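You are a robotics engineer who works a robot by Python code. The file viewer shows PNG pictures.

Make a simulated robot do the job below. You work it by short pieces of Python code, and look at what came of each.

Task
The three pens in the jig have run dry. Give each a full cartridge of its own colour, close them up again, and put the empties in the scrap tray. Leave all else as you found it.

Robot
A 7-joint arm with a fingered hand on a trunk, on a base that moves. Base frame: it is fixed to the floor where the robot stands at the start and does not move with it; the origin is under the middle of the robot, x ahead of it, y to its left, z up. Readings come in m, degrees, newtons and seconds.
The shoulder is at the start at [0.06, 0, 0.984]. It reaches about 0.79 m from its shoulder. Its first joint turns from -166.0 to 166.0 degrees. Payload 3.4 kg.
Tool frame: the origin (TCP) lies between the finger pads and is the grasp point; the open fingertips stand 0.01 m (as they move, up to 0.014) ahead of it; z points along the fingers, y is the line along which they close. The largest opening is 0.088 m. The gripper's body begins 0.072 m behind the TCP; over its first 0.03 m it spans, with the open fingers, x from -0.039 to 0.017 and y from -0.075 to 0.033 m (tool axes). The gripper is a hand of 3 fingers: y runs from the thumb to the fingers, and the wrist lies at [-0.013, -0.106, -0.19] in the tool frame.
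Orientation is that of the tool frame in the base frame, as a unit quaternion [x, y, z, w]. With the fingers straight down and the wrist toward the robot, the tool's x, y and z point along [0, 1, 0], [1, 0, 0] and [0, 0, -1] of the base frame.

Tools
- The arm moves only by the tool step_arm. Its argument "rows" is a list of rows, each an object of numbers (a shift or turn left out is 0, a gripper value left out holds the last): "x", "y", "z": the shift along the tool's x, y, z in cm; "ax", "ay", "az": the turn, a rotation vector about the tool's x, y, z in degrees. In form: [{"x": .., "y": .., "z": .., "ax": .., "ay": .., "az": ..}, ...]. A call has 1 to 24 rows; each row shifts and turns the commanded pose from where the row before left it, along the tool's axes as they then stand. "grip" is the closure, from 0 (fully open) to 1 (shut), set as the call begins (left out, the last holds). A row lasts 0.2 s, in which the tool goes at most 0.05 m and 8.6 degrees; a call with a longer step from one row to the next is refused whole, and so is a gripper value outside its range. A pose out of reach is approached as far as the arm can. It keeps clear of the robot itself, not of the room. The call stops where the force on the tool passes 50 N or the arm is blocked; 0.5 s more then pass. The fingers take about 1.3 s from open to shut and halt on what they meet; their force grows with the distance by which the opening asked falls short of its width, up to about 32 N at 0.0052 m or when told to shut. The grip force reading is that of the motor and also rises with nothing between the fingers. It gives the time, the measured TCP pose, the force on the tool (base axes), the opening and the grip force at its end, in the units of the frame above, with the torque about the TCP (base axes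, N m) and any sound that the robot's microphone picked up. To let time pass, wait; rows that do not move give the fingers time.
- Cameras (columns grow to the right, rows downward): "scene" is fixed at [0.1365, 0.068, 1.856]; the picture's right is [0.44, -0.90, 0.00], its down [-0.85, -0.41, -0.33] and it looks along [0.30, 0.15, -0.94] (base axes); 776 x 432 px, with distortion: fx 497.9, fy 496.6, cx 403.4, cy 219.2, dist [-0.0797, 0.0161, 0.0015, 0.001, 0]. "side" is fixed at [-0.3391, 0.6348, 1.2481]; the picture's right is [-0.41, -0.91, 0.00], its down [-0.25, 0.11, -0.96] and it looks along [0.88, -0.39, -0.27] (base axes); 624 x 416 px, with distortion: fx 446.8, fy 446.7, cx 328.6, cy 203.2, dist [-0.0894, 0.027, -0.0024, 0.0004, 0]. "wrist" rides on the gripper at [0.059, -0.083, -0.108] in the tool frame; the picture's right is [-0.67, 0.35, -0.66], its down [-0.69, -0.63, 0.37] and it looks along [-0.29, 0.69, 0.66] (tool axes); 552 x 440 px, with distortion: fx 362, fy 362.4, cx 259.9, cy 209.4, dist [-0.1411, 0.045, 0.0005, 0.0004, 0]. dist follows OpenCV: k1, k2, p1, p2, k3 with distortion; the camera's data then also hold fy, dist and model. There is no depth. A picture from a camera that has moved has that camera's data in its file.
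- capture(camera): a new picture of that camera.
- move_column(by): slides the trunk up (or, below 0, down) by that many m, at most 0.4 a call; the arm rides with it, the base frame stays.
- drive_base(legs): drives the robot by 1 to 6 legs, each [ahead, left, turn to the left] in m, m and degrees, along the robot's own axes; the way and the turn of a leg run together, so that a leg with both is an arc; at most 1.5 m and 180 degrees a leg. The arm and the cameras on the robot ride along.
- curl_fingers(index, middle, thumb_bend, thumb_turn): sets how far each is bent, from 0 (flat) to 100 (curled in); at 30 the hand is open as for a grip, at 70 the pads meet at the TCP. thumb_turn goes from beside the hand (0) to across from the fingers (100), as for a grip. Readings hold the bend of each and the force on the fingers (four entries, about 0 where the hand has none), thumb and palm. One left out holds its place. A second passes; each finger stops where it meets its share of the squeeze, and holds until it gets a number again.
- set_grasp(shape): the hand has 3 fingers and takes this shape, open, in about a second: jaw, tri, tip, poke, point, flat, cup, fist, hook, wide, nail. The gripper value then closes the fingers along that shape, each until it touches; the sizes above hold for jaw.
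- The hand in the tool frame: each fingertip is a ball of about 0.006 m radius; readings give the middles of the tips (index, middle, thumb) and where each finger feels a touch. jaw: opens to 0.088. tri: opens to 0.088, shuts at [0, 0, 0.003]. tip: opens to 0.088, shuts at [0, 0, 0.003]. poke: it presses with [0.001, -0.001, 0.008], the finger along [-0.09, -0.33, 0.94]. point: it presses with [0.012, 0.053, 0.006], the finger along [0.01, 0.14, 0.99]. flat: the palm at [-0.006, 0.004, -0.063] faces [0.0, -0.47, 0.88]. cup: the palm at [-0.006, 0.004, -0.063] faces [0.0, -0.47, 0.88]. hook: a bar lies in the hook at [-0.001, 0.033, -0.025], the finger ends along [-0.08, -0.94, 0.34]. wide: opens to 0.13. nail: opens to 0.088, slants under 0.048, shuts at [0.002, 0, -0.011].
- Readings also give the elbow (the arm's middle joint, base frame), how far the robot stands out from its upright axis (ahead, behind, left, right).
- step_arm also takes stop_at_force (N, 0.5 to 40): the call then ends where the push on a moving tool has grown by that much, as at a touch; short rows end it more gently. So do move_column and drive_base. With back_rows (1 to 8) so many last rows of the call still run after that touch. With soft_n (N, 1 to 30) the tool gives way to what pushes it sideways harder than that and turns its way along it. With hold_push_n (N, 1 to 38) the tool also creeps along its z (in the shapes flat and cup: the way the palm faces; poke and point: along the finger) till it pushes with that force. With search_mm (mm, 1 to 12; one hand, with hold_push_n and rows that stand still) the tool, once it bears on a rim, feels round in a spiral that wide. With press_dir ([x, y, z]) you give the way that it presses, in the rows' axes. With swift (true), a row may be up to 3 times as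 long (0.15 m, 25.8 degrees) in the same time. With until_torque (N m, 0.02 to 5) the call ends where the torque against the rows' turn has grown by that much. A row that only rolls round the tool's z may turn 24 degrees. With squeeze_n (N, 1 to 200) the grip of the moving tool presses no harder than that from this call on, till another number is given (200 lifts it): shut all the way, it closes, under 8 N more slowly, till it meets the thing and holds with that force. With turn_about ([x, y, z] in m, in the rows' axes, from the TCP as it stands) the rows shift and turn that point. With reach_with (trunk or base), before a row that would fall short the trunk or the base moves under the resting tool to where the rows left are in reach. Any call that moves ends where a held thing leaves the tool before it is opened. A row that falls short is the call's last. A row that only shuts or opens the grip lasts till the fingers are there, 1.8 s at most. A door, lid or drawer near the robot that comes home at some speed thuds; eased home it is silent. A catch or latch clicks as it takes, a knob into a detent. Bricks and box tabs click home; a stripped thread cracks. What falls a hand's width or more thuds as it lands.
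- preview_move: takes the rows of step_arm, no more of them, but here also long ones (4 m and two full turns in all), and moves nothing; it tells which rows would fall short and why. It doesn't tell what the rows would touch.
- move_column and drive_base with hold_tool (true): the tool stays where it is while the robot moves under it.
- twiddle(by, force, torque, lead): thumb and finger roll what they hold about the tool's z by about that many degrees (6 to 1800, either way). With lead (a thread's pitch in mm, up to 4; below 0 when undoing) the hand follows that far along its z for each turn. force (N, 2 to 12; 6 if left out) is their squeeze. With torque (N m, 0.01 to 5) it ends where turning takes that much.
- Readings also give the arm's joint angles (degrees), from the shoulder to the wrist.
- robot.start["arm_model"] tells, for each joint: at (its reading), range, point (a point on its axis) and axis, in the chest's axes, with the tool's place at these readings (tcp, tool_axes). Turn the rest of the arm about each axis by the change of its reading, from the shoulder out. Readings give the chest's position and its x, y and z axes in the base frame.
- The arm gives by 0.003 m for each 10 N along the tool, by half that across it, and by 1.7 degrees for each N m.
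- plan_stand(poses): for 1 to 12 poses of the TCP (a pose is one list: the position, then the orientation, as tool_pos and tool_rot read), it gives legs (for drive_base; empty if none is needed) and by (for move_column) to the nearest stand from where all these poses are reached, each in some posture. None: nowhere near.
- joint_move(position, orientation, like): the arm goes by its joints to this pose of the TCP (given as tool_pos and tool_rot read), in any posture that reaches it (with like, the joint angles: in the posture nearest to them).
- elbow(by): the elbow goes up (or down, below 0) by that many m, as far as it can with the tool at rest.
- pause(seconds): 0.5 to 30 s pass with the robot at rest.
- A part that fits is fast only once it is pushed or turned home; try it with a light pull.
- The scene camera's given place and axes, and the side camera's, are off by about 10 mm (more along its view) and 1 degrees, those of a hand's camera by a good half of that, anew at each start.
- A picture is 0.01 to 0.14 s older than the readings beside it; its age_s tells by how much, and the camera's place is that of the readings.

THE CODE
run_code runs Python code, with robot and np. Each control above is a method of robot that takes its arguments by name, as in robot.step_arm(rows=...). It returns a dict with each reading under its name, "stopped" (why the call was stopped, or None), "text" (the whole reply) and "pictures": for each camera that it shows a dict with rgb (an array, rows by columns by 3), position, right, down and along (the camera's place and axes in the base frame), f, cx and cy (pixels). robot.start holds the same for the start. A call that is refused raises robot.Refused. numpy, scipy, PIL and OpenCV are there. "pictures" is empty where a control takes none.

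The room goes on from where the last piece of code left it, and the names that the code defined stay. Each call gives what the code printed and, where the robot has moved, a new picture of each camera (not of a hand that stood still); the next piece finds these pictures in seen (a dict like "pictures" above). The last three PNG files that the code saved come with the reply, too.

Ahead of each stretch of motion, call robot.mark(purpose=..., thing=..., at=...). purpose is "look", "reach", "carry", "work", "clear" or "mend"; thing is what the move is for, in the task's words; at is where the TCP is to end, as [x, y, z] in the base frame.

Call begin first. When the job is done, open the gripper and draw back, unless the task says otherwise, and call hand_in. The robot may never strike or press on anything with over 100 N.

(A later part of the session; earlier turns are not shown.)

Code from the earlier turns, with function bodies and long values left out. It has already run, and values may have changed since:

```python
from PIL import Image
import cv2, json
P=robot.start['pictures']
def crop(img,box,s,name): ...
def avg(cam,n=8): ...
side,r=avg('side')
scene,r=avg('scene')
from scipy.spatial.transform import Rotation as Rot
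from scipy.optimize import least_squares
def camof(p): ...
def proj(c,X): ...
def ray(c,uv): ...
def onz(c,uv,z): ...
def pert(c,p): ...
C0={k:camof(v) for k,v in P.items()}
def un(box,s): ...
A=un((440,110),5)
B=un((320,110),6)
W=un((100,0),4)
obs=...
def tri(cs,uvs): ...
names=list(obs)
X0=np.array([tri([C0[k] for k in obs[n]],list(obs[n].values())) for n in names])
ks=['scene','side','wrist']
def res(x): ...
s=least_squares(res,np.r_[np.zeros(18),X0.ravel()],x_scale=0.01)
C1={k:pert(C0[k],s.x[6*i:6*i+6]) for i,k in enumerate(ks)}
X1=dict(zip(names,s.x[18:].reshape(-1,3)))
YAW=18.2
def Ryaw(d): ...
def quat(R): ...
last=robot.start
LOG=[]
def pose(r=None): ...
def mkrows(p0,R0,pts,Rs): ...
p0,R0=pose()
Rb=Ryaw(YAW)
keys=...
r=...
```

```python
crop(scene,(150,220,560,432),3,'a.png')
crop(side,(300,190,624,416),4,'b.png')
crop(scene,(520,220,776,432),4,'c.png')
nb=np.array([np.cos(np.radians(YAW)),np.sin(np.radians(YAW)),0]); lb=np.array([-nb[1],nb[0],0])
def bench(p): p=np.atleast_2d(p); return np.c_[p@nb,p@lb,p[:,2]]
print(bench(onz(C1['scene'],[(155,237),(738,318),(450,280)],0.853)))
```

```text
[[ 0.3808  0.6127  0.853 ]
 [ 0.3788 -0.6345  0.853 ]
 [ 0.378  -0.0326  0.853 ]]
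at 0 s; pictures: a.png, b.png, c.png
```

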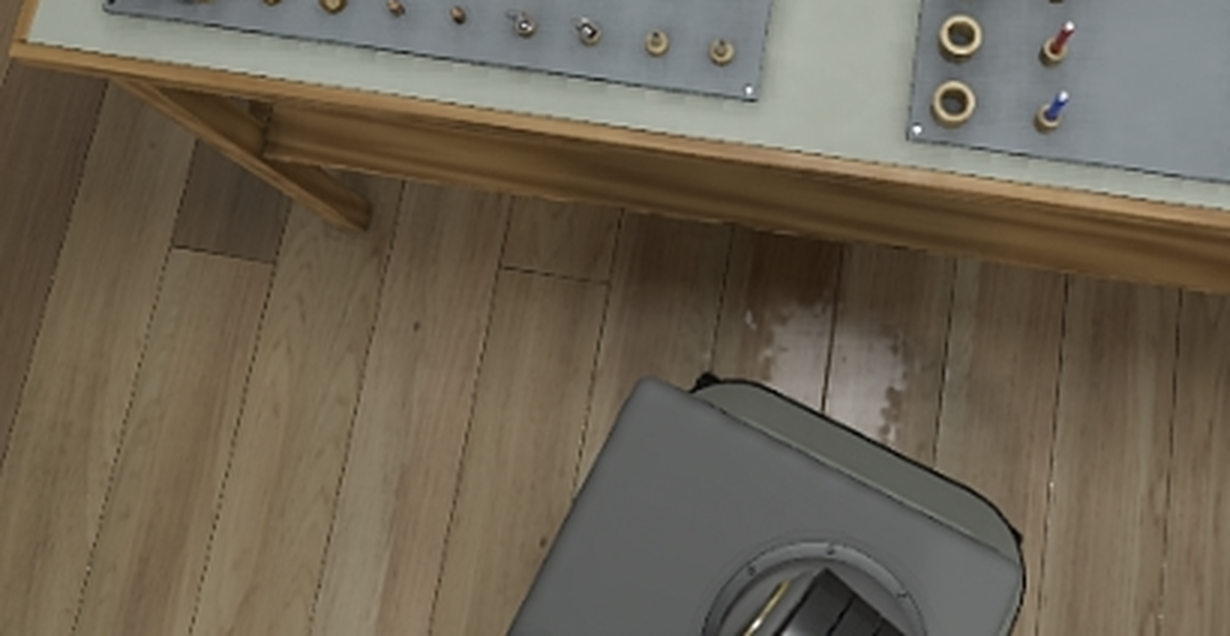

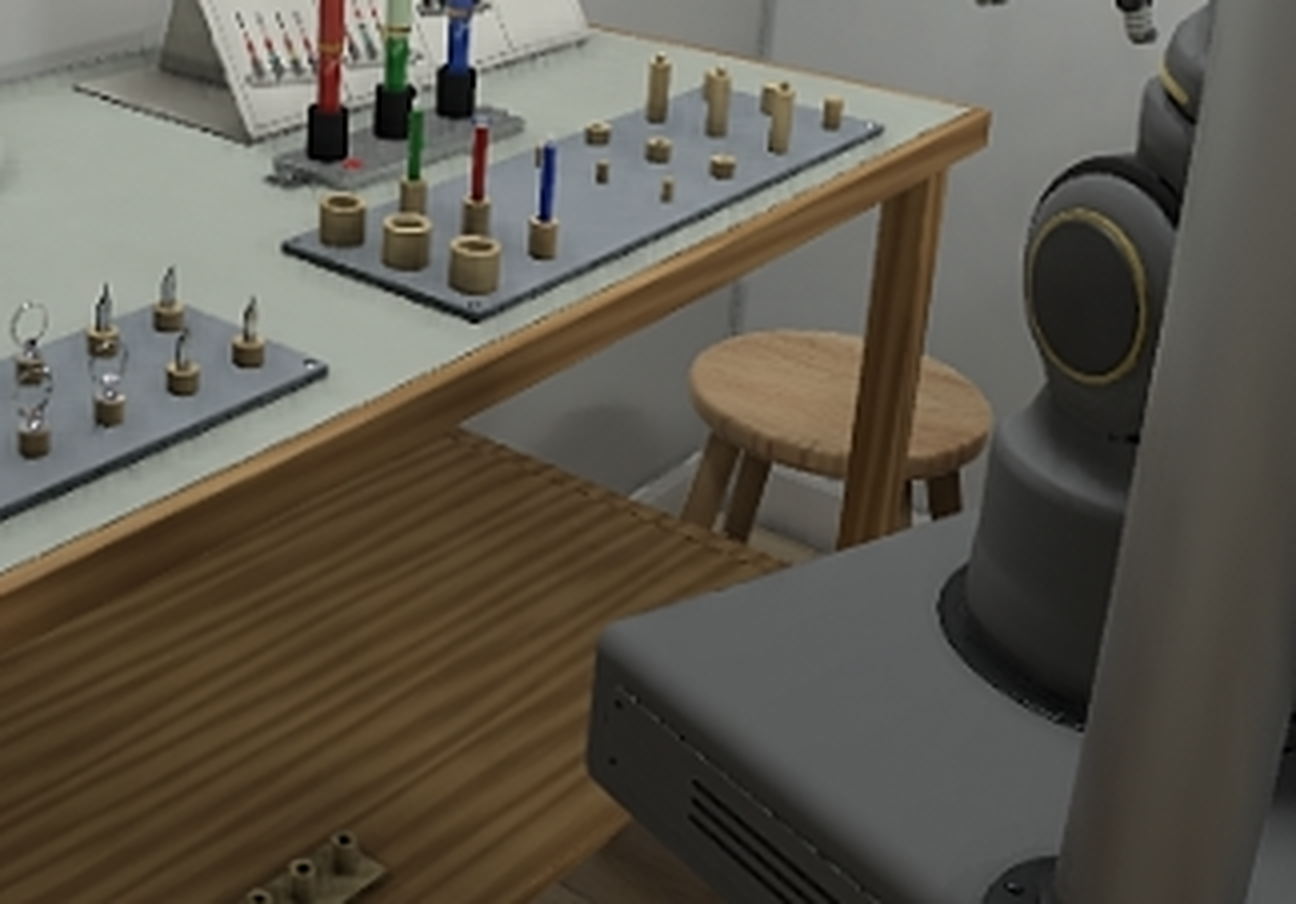

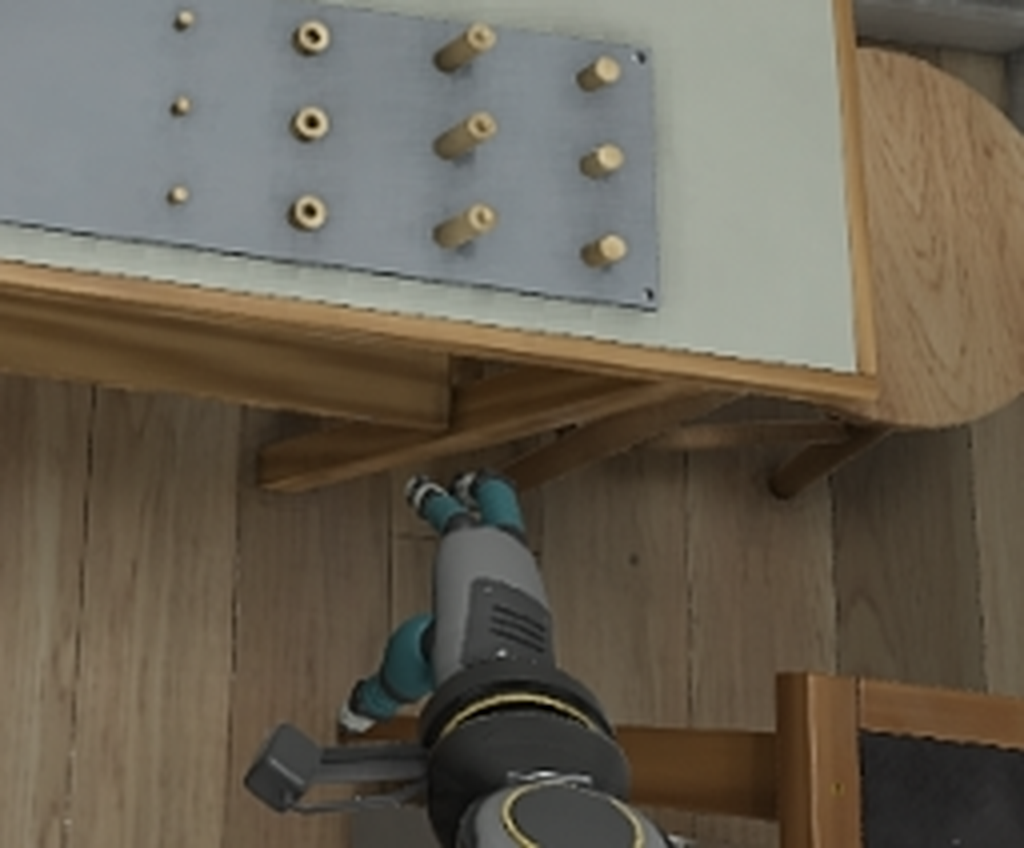

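```python
a=un((150,220),3);b=un((300,190),4);c=un((520,220),4)
pc=tri([C1['scene'],C1['side']],[a(645,382),b(603,638)]);print('chest FL',pc)
print('chest FR',onz(C1['scene'],[a(1018,570)],pc[2]))
for z in (0.1,0.2,0.3): print('base',z,onz(C1['scene'],[a(707,378),a(1016,535),a(860,420)],z))
print('legs',bench(onz(C1['scene'],[a(365,228),c(262,488)],0)))
print('chair',onz(C1['scene'],[c(340,725)],0))
for z in (0.2,0.3,0.35,0.4,0.45): print('shelf',z,bench(onz(C1['scene'],[a(268,157),c(447,428)],z)).round(3).tolist(),bench(onz(C1['side'],[b(570,865)],z)))
AM=robot.start['arm_model']
def fk(q):
    R=np.eye(3);t=np.zeros(3);pts=[]
    for i in range(7):
        ax=np.array(AM['axis'][i]);ax=ax/np.linalg.norm(ax);pt=np.array(AM['point'][i])
        pts.append(R@pt+t)
        Q=Rot.from_rotvec(ax*np.radians(q[i]-AM['at'][i])).as_matrix()
        t=R@(pt-Q@pt)+t;R=R@Q
    return R@np.array(AM['tcp'])+t,R@np.array(AM['tool_axes']).T,pts
def ik(p,R,base,zc,q0):
    Rz=Rot.from_euler('z',base[2],degrees=True).as_matrix()
    pl=Rz.T@(np.array(p)-[base[0],base[1],zc]);Rl=Rz.T@R
    lo,hi=np.array(AM['range']).T
    def f(q):
        a_,B_,_=fk(q);return np.r_[(a_-pl)*1000,Rot.from_matrix(B_.T@Rl).as_rotvec()*300,(q-q0)*0.01]
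    s=least_squares(f,q0,bounds=(lo,hi));return s.x,np.linalg.norm(s.fun[:6])
keys['peg2']=X1['peg2']+[0,0,.09];keys['peg']=X1['peg0']+[0,0,.09];keys['scrap']=np.array([0.765,0.30,0.91])
for base,zc in [((0.125,0.0,18),0.983),((0.125,0.0,18),1.08),((0.125,0.02,18),1.11)]:
    print(base,zc)
    for k,v in keys.items():
        R=Rb if k!='scrap' else Rb@Rot.from_rotvec(np.radians([-15,35,0])).as_matrix()
        q,e=ik(v,R,base,zc,np.array(AM['at'],float));print('  ',k,q.round(0),round(e,1), R[:,2] if k=='scrap' else '')
```

```text
chest FL [0.1725 0.1868 0.8161]
chest FR [[ 0.173  -0.0918  0.8161]]
base 0.1 [[ 0.2348  0.206   0.1   ]
 [ 0.2332 -0.1834  0.1   ]
 [ 0.2703  0.0276  0.1   ]]
base 0.2 [[ 0.229   0.1982  0.2   ]
 [ 0.2276 -0.1692  0.2   ]
 [ 0.2626  0.0298  0.2   ]]
base 0.3 [[ 0.2233  0.1903  0.3   ]
 [ 0.2219 -0.155   0.3   ]
 [ 0.2548  0.0321  0.3   ]]
legs [[ 0.4157  0.586   0.    ]
 [ 0.4099 -0.5994  0.    ]]
chair [[ 0.4102 -0.5782  0.    ]]
shelf 0.2 [[0.451, 0.657, 0.2], [0.451, -0.687, 0.2]] [[ 0.5408 -0.4004  0.2   ]]
shelf 0.3 [[0.433, 0.618, 0.3], [0.433, -0.644, 0.3]] [[ 0.4778 -0.2949  0.3   ]]
shelf 0.35 [[0.424, 0.599, 0.35], [0.424, -0.623, 0.35]] [[ 0.4463 -0.2421  0.35  ]]
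shelf 0.4 [[0.415, 0.58, 0.4], [0.415, -0.602, 0.4]] [[ 0.4148 -0.1893  0.4   ]]
shelf 0.45 [[0.406, 0.561, 0.45], [0.406, -0.58, 0.45]] [[ 0.3833 -0.1366  0.45  ]]
(0.125, 0.0, 18) 0.983
   penB [ 22.  28. -29.  54.  40.  75. -46.] 0.0 
   penBl [ 20.  27. -25.  85.  47.  49. -65.] 0.0 
   penR [ -3.   8. -28.  79.  20.  61. -29.] 0.0 
   peg [ 51.  45. -22.  51.  51.  74. -75.] 0.0 
   pin [ 15.   9. -30. 120.  55.  37. -86.] 0.0 
   cartB [ 32. -34.  -2. 147.  30.  39. -52.] 7.5 
   cartG [  7. -14. -14. 133.  21.  27. -37.] 0.0 
   scrap [  1.  44.  -2.  75.  84.  27. -58.] 0.0 [ 0.0537  0.6144 -0.7872]
   peg2 [ 55.  34. -27.  69.  53.  77. -89.] 0.0 
(0.125, 0.0, 18) 1.08
   penB [ 19.  25. -28.  76.  42.  58. -57.] 0.0 
   penBl [ 25.  34. -18.  92.  58.  38. -79.] 0.0 
   penR [ -3.   7. -27.  98.  25.  44. -36.] 0.0 
   peg [ 51.  48. -19.  64.  55.  62. -86.] 0.0 
   pin [  21.   24.  -25.  123.   85.   33. -115.] 0.0 
   cartB [127. -84.  76. 147. 108.  98. -93.] 42.5 
   cartG [ -1.   1. -23. 140.  72.  14. -89.] 0.0 
   scrap [ -1.  56.  -5.  75. 107.  29. -81.] 0.0 [ 0.0537  0.6144 -0.7872]
   peg2 [  56.   39.  -24.   79.   57.   66. -100.] 0.0 
(0.125, 0.02, 18) 1.11
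   penB [ 22.  27. -26.  78.  45.  56. -63.] 0.0 
   penBl [ 29.  38. -16.  91.  61.  37. -85.] 0.0 
   penR [ -0.   9. -27. 101.  31.  40. -44.] 0.0 
   peg [ 54.  54. -17.  59.  55.  62. -87.] 0.0 
   pin [  24.   32.  -25.  120.   91.   37. -123.] 0.0 
   cartB [ -24.   -1.  -64.  147.   71.   25. -106.] 41.2 
   cartG [  -0.    8.  -27.  140.   95.   19. -115.] 0.0 
   scrap [  1.  59.  -5.  75. 111.  32. -86.] 0.0 [ 0.0537  0.6144 -0.7872]
   peg2 [  60.   45.  -21.   74.   58.   65. -102.] 0.0
at 0 s; pictures: none, as the robot has not moved
```

```python
keys['cartB']=X1['cartB']-[0,0,0.012]
keys['pin2']=X1['pin2']+[0,0,0.01]
keys['peg1']=X1['peg1']+[0,0,0.09]
for base,zc in [((0.10,0.0,0),0.983),((0.10,-0.02,0),0.983),((0.085,0.0,0),0.983),((0.10,0.0,0),0.94)]:
    print(base,zc)
    for k,v in keys.items():
        R=Rb if k!='scrap' else Rb@Rot.from_rotvec(np.radians([-15,35,0])).as_matrix()
        q,e=ik(v,R,base,zc,np.array(AM['at'],float));print('  ',k,q.round(0),round(e,1))
```

```text
(0.1, 0.0, 0) 0.983
   penB [  6.  32. -23.  46.  37.  75. -41.] 0.0
   penBl [  4.  29. -19.  80.  42.  48. -59.] 0.0
   penR [-16.  13. -21.  73.  20.  61. -25.] 0.0
   peg [ 32.  46. -18.  49.  47.  72. -70.] 0.0
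   pin [  3.  11. -20. 117.  53.  34. -80.] 0.0
   cartB [  6. -29.  -3. 147.  28.  31. -47.] 1.5
   cartG [ -7.  -9.  -7. 128.  22.  27. -35.] 0.0
   scrap [-15.  51.   3.  64.  70.  25. -45.] 0.0
   peg2 [ 36.  33. -23.  70.  50.  73. -85.] 0.0
   pin2 [  2.  -3. -31. 133.  49.  36. -90.] 0.0
   peg1 [ 34.  38. -20.  61.  49.  72. -78.] 0.0
(0.1, -0.02, 0) 0.983
   penB [  3.  30. -24.  49.  35.  74. -40.] 0.0
   penBl [  1.  28. -19.  82.  41.  46. -56.] 0.0
   penR [-19.  13. -21.  73.  18.  60. -22.] 0.0
   peg [ 29.  41. -19.  56.  47.  69. -71.] 0.0
   pin [  1.  10. -19. 118.  52.  31. -77.] 0.0
   cartB [  9. -29.   5. 147.  31.  31. -44.] 2.9
   cartG [ -7.  -8.  -3. 128.  19.  25. -29.] 0.0
   scrap [-17.  52.   3.  61.  68.  24. -41.] 0.0
   peg2 [ 33.  29. -24.  75.  50.  71. -85.] 0.0
   pin2 [ -0.  -6. -30. 135.  48.  33. -85.] 0.0
   peg1 [ 31.  34. -21.  67.  49.  69. -79.] 0.0
(0.085, 0.0, 0) 0.983
   penB [  8.  39. -23.  35.  38.  79. -39.] 0.0
   penBl [  4.  33. -19.  75.  42.  49. -57.] 0.0
   penR [-16.  17. -23.  68.  22.  63. -26.] 0.0
   peg [ 33.  50. -17.  41.  47.  74. -67.] 0.0
   pin [  4.  14. -19. 113.  52.  34. -78.] 0.0
   cartB [  1. -25.  -6. 145.  27.  29. -45.] 0.0
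   cartG [ -9.  -5.  -9. 125.  23.  27. -35.] 0.0
   scrap [-16.  55.   1.  56.  66.  27. -40.] 0.0
   peg2 [ 36.  36. -21.  66.  50.  73. -83.] 0.0
   pin2 [  3.  -0. -29. 130.  51.  37. -89.] 0.0
   peg1 [ 34.  41. -19.  56.  49.  72. -76.] 0.0
(0.1, 0.0, 0) 0.94
   penB [ 14.  45. -22.  14.  40.  91. -32.] 2.5
   penBl [  3.  28. -21.  74.  39.  54. -54.] 0.0
   penR [-16.  16. -23.  61.  21.  70. -24.] 0.0
   peg [ 34.  48. -18.  37.  47.  80. -64.] 0.0
   pin [  0.   7. -22. 113.  43.  39. -69.] 0.0
   cartB [  6. -33.  -2. 142.  23.  40. -40.] 0.0
   cartG [ -4. -12.  -4. 123.  18.  35. -30.] 0.0
   scrap [-17.  47.  -1.  61.  64.  29. -35.] 0.0
   peg2 [ 37.  33. -23.  62.  49.  79. -80.] 0.0
   pin2 [  1.  -9. -31. 129.  37.  41. -76.] 0.0
   peg1 [ 35.  39. -21.  53.  48.  78. -73.] 0.0
at 0 s; pictures: none, as the robot has not moved
```

```python
def keep(r,tag):
    global last
    last=r
    LOG.append((tag,r))
    print(tag,'| t',r['clock'],'pos',r['tool_pos'],'rot',r['tool_rot'],'F',r['wrist_force'],'M',r['moment'],'gap',r['finger_gap'],'gf',r['grasp_force'],'stop',r['stopped'])
    return r
robot.mark(purpose='reach',thing="blue pen's cap",at=[0.695,-0.094,1.0])
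r=keep(robot.drive_base(legs=[[0.085,0,0]]),'drive');print(r['text'])
```

```text
drive | t 1.3 pos [0.4018, -0.2353, 1.0096] rot [0.706, 0.708, 0.0, 0.001] F [-0.3, 0.7, 0.1] M [0.02, 0.03, 0.03] gap 0.0878 gf 0.0 stop None
clock: 1.3
tool_pos: [0.4018, -0.2353, 1.0096]
tool_rot: [0.706, 0.708, 0.0, 0.001]
wrist_force: [-0.3, 0.7, 0.1]
moment: [0.02, 0.03, 0.03]
finger_gap: 0.0878
grasp_force: 0.0
shape: jaw
bend: [30.0, 30.0, 30.0, 97.0]
finger forces: [0.1, 0.0, 0.1, 0.0, 0.0, 0.0]
fingertips: [[0.0043, 0.0497, 0.0023], [-0.0088, 0.05, 0.003], [-0.0004, -0.0502, 0.0013]]
joint angles: [13.7, -15.2, -39.1, 116.1, 24.1, 55.0, -64.1]
elbow: [0.1014, -0.0129, 1.2426]
trunk travel left (down, up): [-0.457, 0.133]
robot x, y, heading: [0.0864, 0.0006, 0.1]
stands out: [0.38, 0.246, 0.238, 0.3]
chest position: [0.0846, -0.0002, 0.9835]
chest axes: [[1.0, 0.0018, 0.0006], [-0.0018, 1.0, -0.0002], [-0.0006, 0.0002, 1.0]]
at 1 s; pictures: scene, wrist, side
```

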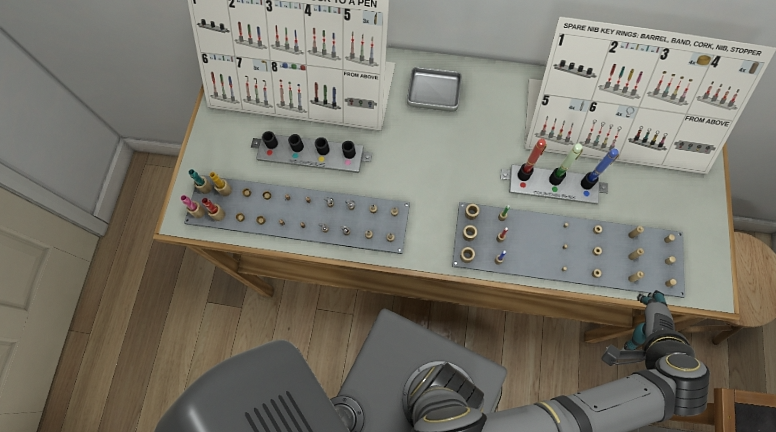

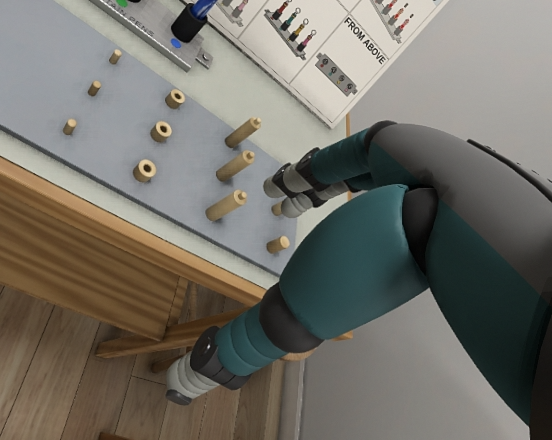

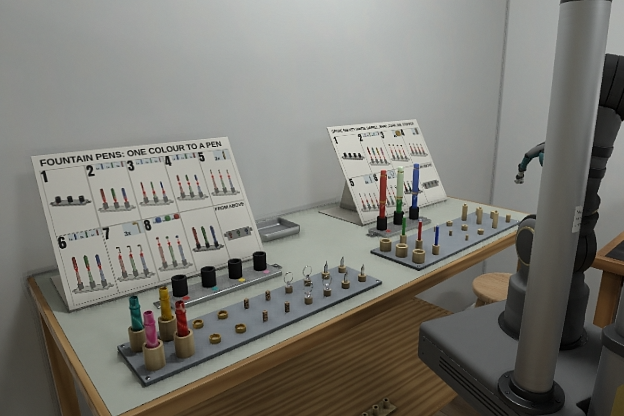

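```python
for r_,pp in ((robot.start,P['wrist']),(last,seen['wrist'])):
    p,R=pose(r_);c=camof(pp);print(R.T@(c['t']-p),(c['R']@R).round(4).tolist(),pp['position'])
LOG.append(('drive_seen',dict(last,pictures=dict(seen))))
p,R=pose(robot.start);c=camof(P['wrist'])
HC=dict(c,t=R.T@(c['t']-p),R=c['R']@R)   # nominal hand camera in tool frame
def wcam(p,R,H=None):
    H=H or HC
    return dict(H,t=np.array(p)+R@H['t'],R=H['R']@R.T)
for wp,yw in [((0.50,-0.18,1.035),9),((0.56,-0.145,1.045),14),((0.62,-0.12,1.05),18),((0.695,-0.094,1.045),18)]:
    c=wcam(wp,Ryaw(yw));print(wp,{k:proj(c,X1[k])[0].round(0).tolist() for k in ['penB','penG','penR','dotB','dotR','pin0','pin2','peg0','peg2','cartG','nib0']})
```

```text
[ 0.0576 -0.0834 -0.1067] [[-0.6696, 0.3481, -0.6561], [-0.6858, -0.629, 0.3662], [-0.2852, 0.6951, 0.6599]] [ 0.2318 -0.1787  1.1172]
[ 0.0577 -0.0834 -0.1076] [[-0.6708, 0.3475, -0.6552], [-0.6842, -0.6308, 0.366], [-0.2861, 0.6938, 0.6609]] [ 0.3181 -0.1777  1.117 ]
(0.5, -0.18, 1.035) {'penB': [290.0, 39.0], 'penG': [226.0, -28.0], 'penR': [151.0, -104.0], 'dotB': [177.0, 149.0], 'dotR': [62.0, 57.0], 'pin0': [104.0, 172.0], 'pin2': [36.0, 266.0], 'peg0': [291.0, 298.0], 'peg2': [271.0, 391.0], 'cartG': [-40.0, 1.0], 'nib0': [168.0, 219.0]}
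(0.56, -0.145, 1.045) {'penB': [290.0, 114.0], 'penG': [219.0, 39.0], 'penR': [139.0, -43.0], 'dotB': [166.0, 215.0], 'dotR': [46.0, 114.0], 'pin0': [79.0, 247.0], 'pin2': [-11.0, 362.0], 'peg0': [279.0, 383.0], 'peg2': [248.0, 495.0], 'cartG': [-81.0, 71.0], 'nib0': [147.0, 298.0]}
(0.62, -0.12, 1.05) {'penB': [270.0, 184.0], 'penG': [187.0, 96.0], 'penR': [94.0, 0.0], 'dotB': [137.0, 275.0], 'dotR': [7.0, 161.0], 'pin0': [29.0, 318.0], 'pin2': [-118.0, 477.0], 'peg0': [254.0, 469.0], 'peg2': [205.0, 620.0], 'cartG': [-186.0, 127.0], 'nib0': [105.0, 375.0]}
(0.695, -0.094, 1.045) {'penB': [221.0, 286.0], 'penG': [99.0, 175.0], 'penR': [-42.0, 43.0], 'dotB': [82.0, 354.0], 'dotR': [-86.0, 226.0], 'pin0': [-77.0, 439.0], 'pin2': [-1357.0, 1601.0], 'peg0': [220.0, 588.0], 'peg2': [99.0, 1087.0], 'cartG': [-1348.0, 281.0], 'nib0': [31.0, 495.0]}
at 1 s; pictures: none, as the robot has not moved
```

```python
from scipy.spatial.transform import Slerp
def blendpath(W,rad):
    W=[np.array(w,float) for w in W]
    out=[W[0]]
    for i in range(1,len(W)-1):
        a,b,c=W[i-1],W[i],W[i+1]
        ri=rad[i-1] if isinstance(rad,(list,tuple)) else rad
        ri=ri if isinstance(ri,(list,tuple)) else (ri,ri)
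        la=np.linalg.norm(a-b);lc=np.linalg.norm(c-b)
        s=b+(a-b)/la*min(ri[0],la*(1 if i==1 else .5)); e=b+(c-b)/lc*min(ri[1],lc*(1 if i==len(W)-2 else .5))
        for t in np.linspace(0,1,20): out.append((1-t)**2*s+2*t*(1-t)*b+t*t*e)
    out.append(W[-1]);return np.array(out)
def plan(p0,R0,W,R1=None,step=0.035,rad=0.03,acc=0.012,rwin=(0,1),first=None,end=None):
    R1=R0 if R1 is None else R1
    D=blendpath([p0]+list(W),rad); S=np.r_[0,np.cumsum(np.linalg.norm(np.diff(D,axis=0),axis=1))];L=S[-1]
    ang=np.degrees(Rot.from_matrix(R0.T@R1).magnitude())
    first=first or acc; end=end or acc
    n=1
    while True:
        v=np.minimum(step,np.minimum(first+acc*np.arange(n),end+acc*np.arange(n)[::-1]))
        if v.sum()>=L:
            s=np.cumsum(v)/v.sum()
            u=np.clip((s-rwin[0])/(rwin[1]-rwin[0]),0,1)
            if np.max(np.diff(np.r_[0,u]))*ang<=8.0: break
        n+=1
    pts=np.stack([np.interp(s*L,S,D[:,k]) for k in range(3)],1)
    Rs=Slerp([0,1],Rot.from_matrix([R0,R1]))(u).as_matrix()
    return pts,Rs
cmd=list(pose())
def go(tag,W,R1=None,step=0.035,rad=0.03,acc=0.012,rwin=(0,1),first=None,end=None,still=0,frm=None,**kw):
    global cmd
    p0,R0=frm or cmd
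    pts,Rs=plan(p0,R0,W,R1,step,rad,acc,rwin,first,end)
    rows=mkrows(p0,R0,pts,Rs)+[dict(x=0)]*still
    r=keep(robot.step_arm(rows=rows,**kw),tag)
    cmd=[pts[-1],Rs[-1]]
    p,R=pose(r)
    print('   rows',len(rows),'err mm',((p-cmd[0])*1000).round(1),'rot err',np.degrees(Rot.from_matrix(R@cmd[1].T).as_rotvec()).round(2),'q',r['joint angles'])
    if r['stopped']: cmd=[p,R]
    return r
r=go('in1',[(0.55,-0.15,1.04)],Ryaw(13),grip=0.45)
print(r['text']);print(r['pictures'].keys())
```

```text
in1 | t 3.9 pos [0.5517, -0.152, 1.04] rot [0.622, 0.783, 0.0, -0.001] F [1.5, -0.2, 0.8] M [-0.01, 0.04, 0.02] gap 0.0484 gf 0.0 stop None
   rows 7 err mm [ 1.7 -2.   0. ] rot err [0.07 0.09 0.07] q [3.6, 3.4, -29.3, 95.5, 32.3, 58.1, -57.0]
clock: 3.9
tool_pos: [0.5517, -0.152, 1.04]
tool_rot: [0.622, 0.783, 0.0, -0.001]
wrist_force: [1.5, -0.2, 0.8]
moment: [-0.01, 0.04, 0.02]
finger_gap: 0.0484
grasp_force: 0.0
shape: jaw
bend: [48.0, 48.0, 49.0, 100.0]
finger forces: [0.0, 0.0, 0.1, 0.0, 0.1, 0.0]
fingertips: [[0.0042, 0.0302, 0.0038], [-0.0091, 0.0311, 0.0031], [-0.0004, -0.0314, 0.0019]]
joint angles: [3.6, 3.4, -29.3, 95.5, 32.3, 58.1, -57.0]
elbow: [0.1892, -0.0178, 1.2411]
joints allow a turn about the tool's z of: [150.0, -80.0]
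trunk travel left (down, up): [-0.457, 0.133]
robot x, y, heading: [0.0864, 0.0006, 0.1]
stands out: [0.525, 0.246, 0.238, 0.243]
chest position: [0.0848, -0.0001, 0.9835]
chest axes: [[1.0, 0.0018, 0.0004], [-0.0018, 1.0, -0.0002], [-0.0004, 0.0002, 1.0]]
dict_keys([])
at 4 s; pictures: scene, wrist, side
```

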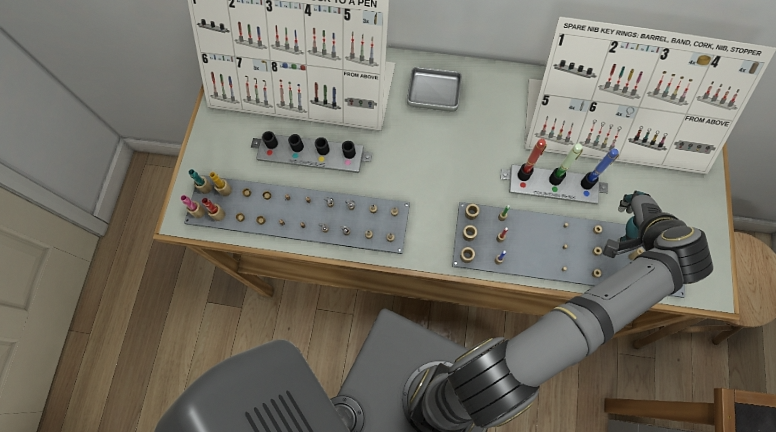

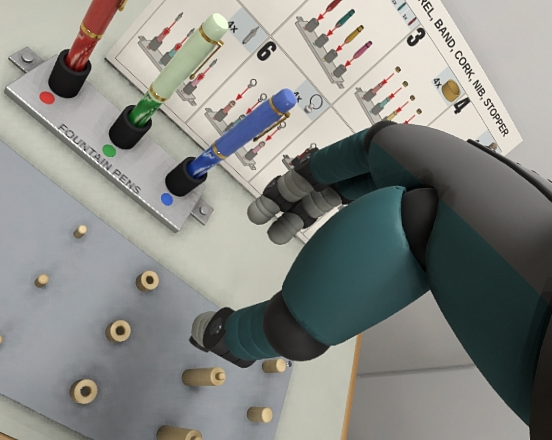

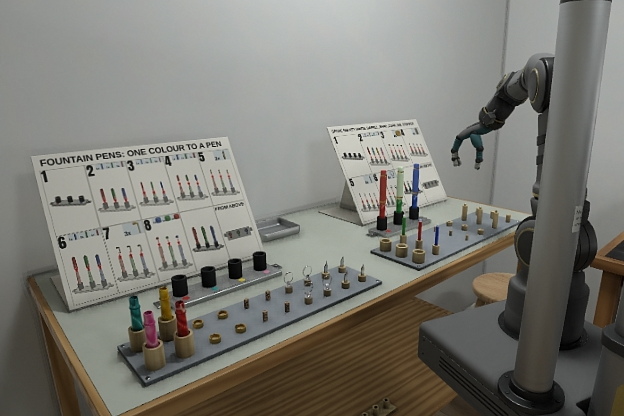

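```python
VIEWS={}
VIEWS['v0']=dict(img=P['wrist']['rgb'],cam=camof(P['wrist']),r=robot.start)
pp=[x for x in LOG if x[0]=='drive_seen'][0][1]
VIEWS['v1']=dict(img=pp['pictures']['wrist']['rgb'],cam=camof(pp['pictures']['wrist']),r=pp)
def snap(name,n=5,others=()):
    im,r=avg('wrist',n); VIEWS[name]=dict(img=im,cam=camof(r['pictures']['wrist']),r=last,cmd=[cmd[0].copy(),cmd[1].copy()])
    for o in others: VIEWS[name][o]=avg(o,n)[0]
    return VIEWS[name]
v=snap('v2',others=('side','scene'))
def fkw(r):
    a_,B_,_=fk(r['joint angles']);Rc=np.array(r['chest axes']).T
    return np.array(r['chest position'])+Rc@a_,Rc@B_
for k,v in VIEWS.items():
    p,R=pose(v['r']);c=v['cam'];Rt=c['R'].T@HC['R'];pt=c['t']-Rt@HC['t'];pf,Rf=fkw(v['r'])
    print(k,'read',p,'from cam',pt,'fk',pf, np.degrees(Rot.from_matrix(Rt@R.T).as_rotvec()),np.degrees(Rot.from_matrix(Rf@R.T).as_rotvec()))
print([robot.capture(camera='wrist')['pictures']['wrist']['position'] for i in range(3)])
crop(VIEWS['v2']['img'],(0,0,320,240),4,'a.png')
crop(VIEWS['v2']['img'],(0,200,320,440),4,'b.png')
crop(VIEWS['v1']['img'],(40,0,360,280),4,'c.png')
```

```text
v0 read [ 0.3152 -0.2363  1.0105] from cam [ 0.3152 -0.2363  1.0105] fk [ 0.3171 -0.2374  1.0093] [ 0. -0.  0.] [-0.0478 -0.0213  0.0231]
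v1 read [ 0.4018 -0.2353  1.0096] from cam [ 0.4016 -0.2353  1.0104] fk [ 0.4023 -0.2371  1.0098] [ 0.0407  0.0613 -0.1151] [ 0.0331  0.0712 -0.0359]
v2 read [ 0.5517 -0.152   1.04  ] from cam [ 0.5501 -0.1523  1.0406] fk [ 0.5519 -0.1525  1.0398] [-0.0468  0.1815 -0.1125] [-0.0046  0.1303 -0.0566]
[array([ 0.4564, -0.1149,  1.1478]), array([ 0.4564, -0.1149,  1.1478]), array([ 0.4564, -0.1149,  1.1478])]
at 4 s; pictures: a.png, b.png, c.png
```

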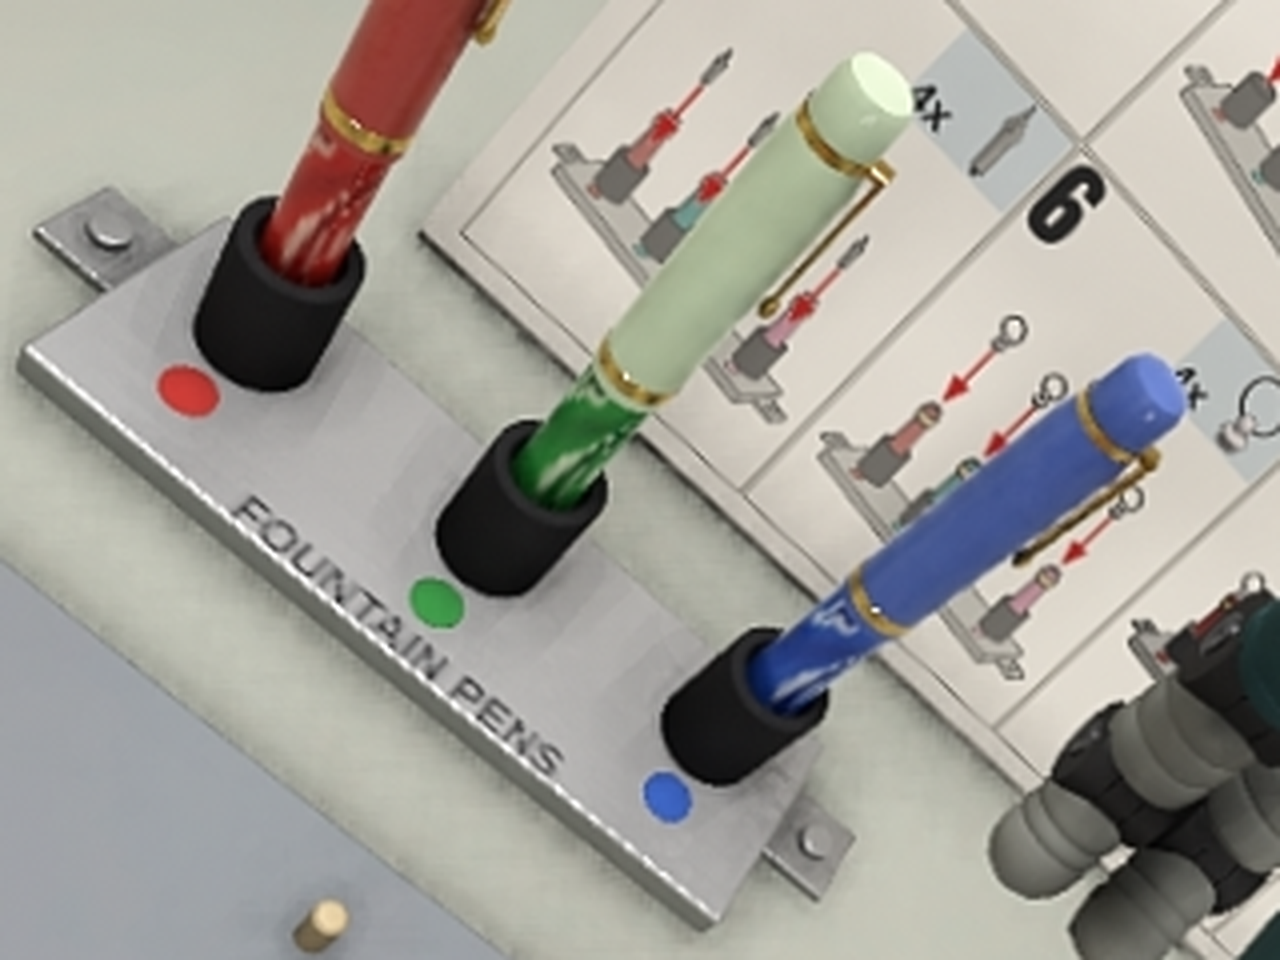

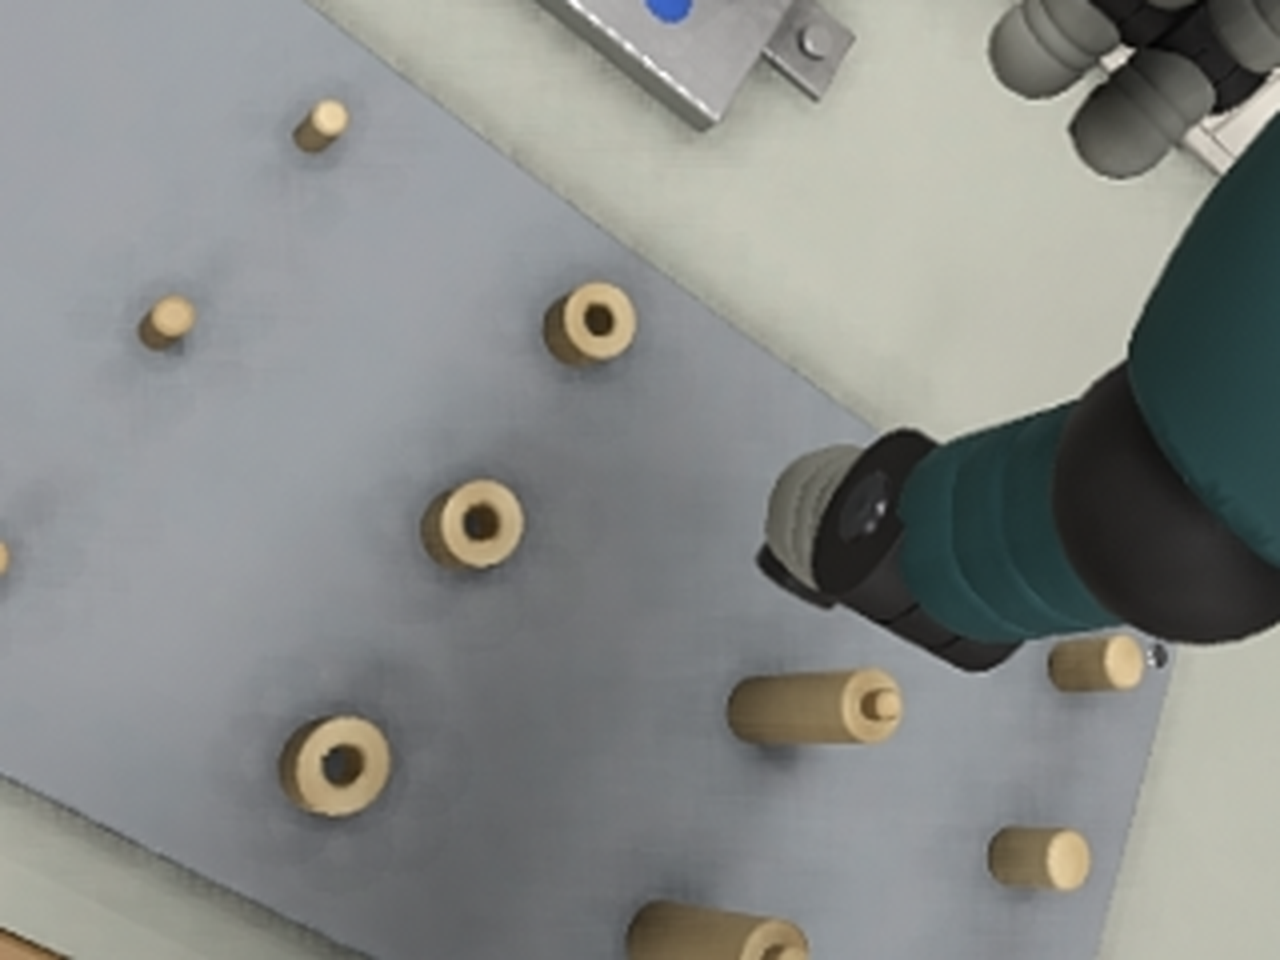

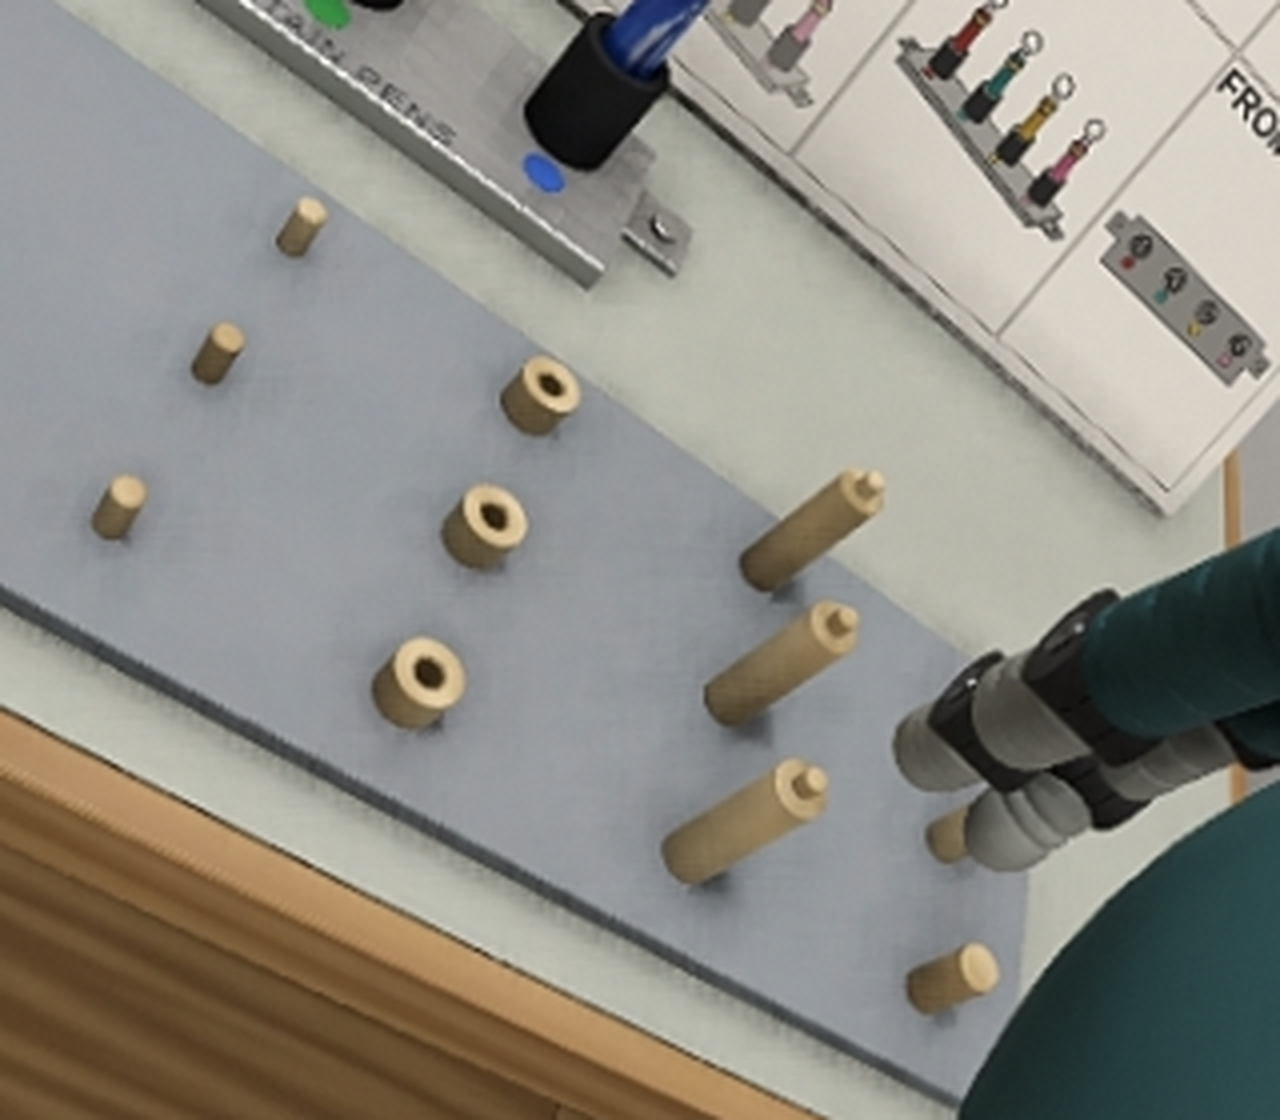

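```python
Va=un((0,0),4);Vb=un((0,200),4);V1=un((40,0),4)
for n in obs:
    if 'wrist' in obs[n]: obs[n]['v0']=obs[n].pop('wrist')
def add(view,f,d):
    for n,uv in d.items(): obs.setdefault(n,{})[view]=f(*uv)
add('v1',V1,dict(pin0=(311,211),pin1=(227,337),pin2=(127,491),nib0=(551,383),nib1=(493,515),nib2=(429,673),tall0=(873,482),tall1=(845,618),tall2=(812,779),peg2=(979,967),dotB=(544,173),jsR=(661,224)))
add('v2',Vb,dict(pin0=(329,118),pin1=(173,316),nib0=(599,320),nib1=(481,523),nib2=(343,764),tall1=(887,704),peg0=(1124,662),peg1=(1068,859),scrBR=(1157,656)))
add('v2',Va,dict(dotR=(188,391),dotG=(437,602),dotB=(667,797),jsR=(813,840),penG=(881,86),penB=(1158,390)))
add('v0',W,dict(jsR=(536,145)))
add('scene',A,dict(dotG=(573,396),jsR=(818,386)))
# hand camera in tool frame: mean of the readings
def hcmean():
    ts=[];Rs=[]
    for k,v in VIEWS.items():
        p,R=pose(v['r']);c=v['cam'];ts.append(R.T@(c['t']-p));Rs.append(c['R']@R)
    return np.array(ts),Rot.from_matrix(Rs).mean().as_matrix()
ts,Rm=hcmean();print(ts)
HC=dict(HC,t=np.array([0.0586,-0.083,-0.1076]),R=Rm)
groups=[('scrFL','scrFR','scrBR'),('pin0','pin1','pin2'),('nib0','nib1','nib2'),('tall0','tall1','tall2'),('peg0','peg1','peg2'),('cup0','cup1','cup2'),('cartG','cartR','cartB'),('penR','penG','penB'),('dotR','dotG','dotB')]
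tipobs=[] # (view, tool point, uv)
def BA(show=True):
    global C1,X1,HP,VC,HE
    names=list(obs); vs=[k for k in VIEWS if any(k in o for o in obs.values())]
    base={'scene':C0['scene'],'side':C0['side']}; base.update({k:VIEWS[k]['cam'] for k in vs})
    X0=np.array([X1[n] if n in X1 else tri([base[k] for k in obs[n]],list(obs[n].values())) for n in names])
    nv=len(vs)
    def cams(x):
        cs={'scene':pert(base['scene'],x[0:6]),'side':pert(base['side'],x[6:12])}
        for i,k in enumerate(vs): cs[k]=pert(pert(base[k],x[12:18]),x[18+6*i:24+6*i])
        return cs
    def res(x,verbose=False):
        cs=cams(x);X=x[18+6*nv:].reshape(-1,3);r=[];D=dict(zip(names,X))
        for k,c in cs.items():
            nn=[n for n in names if k in obs[n]]
            e=proj(c,np.array([D[n] for n in nn]))-np.array([obs[n][k] for n in nn])
            r+=list(e.ravel()/(0.4 if k in('scene','side') else 0.3))
            if verbose: print(k,'rms',np.sqrt((e**2).mean()).round(2),[(n,q.round(1).tolist()) for n,q in zip(nn,e) if np.abs(q).max()>0.8])
        H=pert(HC,x[12:18])
        for pt,uv in tipobs:
            e=proj(H,pt)[0]-uv; r+=list(e/1.0)
            if verbose: print('tip',e)
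        for i in range(3):
            s=0.55 if i==2 else 1
            r+=list(x[6*i:6*i+3]/(np.array([.006,.006,.01])*s))+list(x[6*i+3:6*i+6]/(np.radians(.6)*s))
        for i in range(nv): r+=list(x[18+6*i:21+6*i]/0.0005)+list(x[21+6*i:24+6*i]/np.radians(0.07))
        for g in groups:
            for a in g[1:]: r.append((D[a][2]-D[g[0]][2])/0.0002)
        return np.array(r)
    s=least_squares(res,np.r_[np.zeros(18+6*nv),X0.ravel()],x_scale=0.01,loss='soft_l1',f_scale=2)
    cs=cams(s.x);C1={k:cs[k] for k in('scene','side')};VC=cs;HP=s.x[12:18];HE=pert(HC,HP)
    X1=dict(zip(names,s.x[18+6*nv:].reshape(-1,3)))
    cov=np.linalg.inv(s.jac.T@s.jac);sd=np.sqrt(np.diag(cov))
    if show:
        res(s.x,True);print('cost',s.cost,'HP',HP,'sd',sd[12:18]);print(s.x[18:18+6*nv].reshape(-1,6)*[1000,1000,1000,57.3,57.3,57.3])
        for i,n in enumerate(names): print(n,X1[n],bench(X1[n])[0],(sd[18+6*nv+3*i:21+6*nv+3*i]*1000).round(1))
BA()
from PIL import ImageDraw
def overlay(img,box,s,curves,name,pts=()):
    im=Image.fromarray(img).crop(box); im=im.resize((im.width*s,im.height*s),Image.BICUBIC);d=ImageDraw.Draw(im)
    for cv,col in curves:
        q=[((u+.5-box[0])*s,(v+.5-box[1])*s) for u,v in cv]; d.line(q,fill=col,width=1)
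    for (u,v),col in pts:
        x,y=(u+.5-box[0])*s,(v+.5-box[1])*s;d.ellipse([x-2,y-2,x+2,y+2],fill=col)
    im.save(name)
def sphere(c,p,r):
    d=np.array(p)-c['t'];L=np.linalg.norm(d);d/=L;e1=np.cross(d,[0.3,0.2,1]);e1/=np.linalg.norm(e1);e2=np.cross(d,e1)
    a=np.linspace(0,2*np.pi,49);rr=r*np.sqrt(1-(r/L)**2)
    return proj(c,np.array(p)-d*r*r/L+rr*(np.outer(np.cos(a),e1)+np.outer(np.sin(a),e2)))
overlay(VIEWS['v2']['img'],(170,160,350,380),5,[(sphere(HE,t,0.006),'red') for t in VIEWS['v2']['r']['fingertips']],'a.png')
overlay(VIEWS['v1']['img'],(150,150,350,420),4,[(sphere(HE,t,0.006),'red') for t in VIEWS['v1']['r']['fingertips']],'b.png')
```

```text
[[ 0.0576 -0.0834 -0.1067]
 [ 0.0577 -0.0834 -0.1076]
 [ 0.0579 -0.0846 -0.1076]]
scene rms 0.21 [('tall2', [0.8, -0.0])]
side rms 0.15 []
v0 rms 0.2 []
v1 rms 0.17 []
v2 rms 0.14 []
cost 29.41085995854663 HP [ 0.0003  0.0017  0.0003  0.009  -0.0039  0.0105] sd [0.0029 0.0029 0.0041 0.0033 0.0033 0.0034]
[[ 0.0192 -0.1001  0.1846  0.0195 -0.0216  0.0572]
 [-0.0885  0.3765 -0.2909  0.046   0.0318 -0.0234]
 [ 0.0756 -0.2197  0.1015 -0.0472 -0.0193 -0.0099]]
scrFL [0.4046 0.0896 0.8582] [ 0.4124 -0.0412  0.8582] [3.2 2.9 4.2]
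scrFR [ 0.552  -0.3591  0.8582] [ 0.4123 -0.5135  0.8582] [4.5 4.3 4.2]
scrBR [ 0.6743 -0.3178  0.8582] [ 0.5413 -0.5125  0.8582] [4.8 4.3 4.2]
pin0 [ 0.5805 -0.0859  0.871 ] [ 0.5246 -0.263   0.871 ] [3.9 3.3 4.2]
pin1 [ 0.5352 -0.1009  0.871 ] [ 0.4769 -0.2631  0.871 ] [3.8 3.3 4.2]
pin2 [ 0.4897 -0.1159  0.871 ] [ 0.429 -0.263  0.871] [3.7 3.3 4.2]
nib0 [ 0.6017 -0.1503  0.8697] [ 0.5247 -0.3307  0.8697] [4.1 3.5 4.1]
nib1 [ 0.5561 -0.1652  0.8698] [ 0.4767 -0.3306  0.8698] [4.  3.5 4.1]
nib2 [ 0.5109 -0.1802  0.8696] [ 0.4291 -0.3308  0.8696] [3.9 3.5 4.1]
tall0 [ 0.6253 -0.2222  0.9056] [ 0.5246 -0.4064  0.9056] [4.4 3.8 4.1]
tall1 [ 0.5801 -0.2374  0.9056] [ 0.477  -0.4067  0.9056] [4.2 3.8 4.1]
tall2 [ 0.5344 -0.252   0.9056] [ 0.4289 -0.4063  0.9056] [4.1 3.8 4.1]
peg0 [ 0.6492 -0.2956  0.879 ] [ 0.5244 -0.4836  0.879 ] [4.7 4.1 4.2]
peg1 [ 0.6039 -0.3106  0.879 ] [ 0.4767 -0.4837  0.879 ] [4.5 4.1 4.2]
peg2 [ 0.5584 -0.3257  0.879 ] [ 0.4287 -0.4839  0.879 ] [4.4 4.2 4.2]
cup0 [0.5177 0.1048 0.8825] [ 0.5246 -0.0621  0.8825] [3.5 3.  4.1]
cup1 [0.4721 0.0895 0.8825] [ 0.4764 -0.0624  0.8825] [3.4 2.9 4.1]
cup2 [0.4268 0.0745 0.8825] [ 0.4287 -0.0626  0.8825] [3.3 2.9 4.1]
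cartG [0.5379 0.0421 0.9304] [ 0.5241 -0.128   0.9304] [3.6 3.  4. ]
cartR [0.4929 0.0271 0.9304] [ 0.4768 -0.1282  0.9304] [3.5 3.  4. ]
cartB [0.4474 0.0127 0.9304] [ 0.429  -0.1277  0.9304] [3.4 2.9 4. ]
penR [0.6501 0.0365 1.0194] [ 0.629  -0.1684  1.0194] [3.9 3.2 3.9]
penG [ 0.6723 -0.0291  1.0194] [ 0.6296 -0.2376  1.0194] [4.1 3.3 3.9]
penB [ 0.6929 -0.096   1.0193] [ 0.6283 -0.3076  1.0193] [4.4 3.4 3.9]
dotR [0.6283 0.0301 0.8612] [ 0.6062 -0.1676  0.8612] [3.9 3.2 4.3]
dotB [ 0.6716 -0.1023  0.8612] [ 0.606  -0.3069  0.8612] [4.4 3.5 4.3]
jsR [ 0.7055 -0.1321  0.8563] [ 0.6289 -0.3458  0.8563] [4.6 3.7 4.4]
dotG [ 0.6502 -0.0359  0.8612] [ 0.6064 -0.2371  0.8612] [4.1 3.4 4.3]
at 4 s; pictures: a.png, b.png
```

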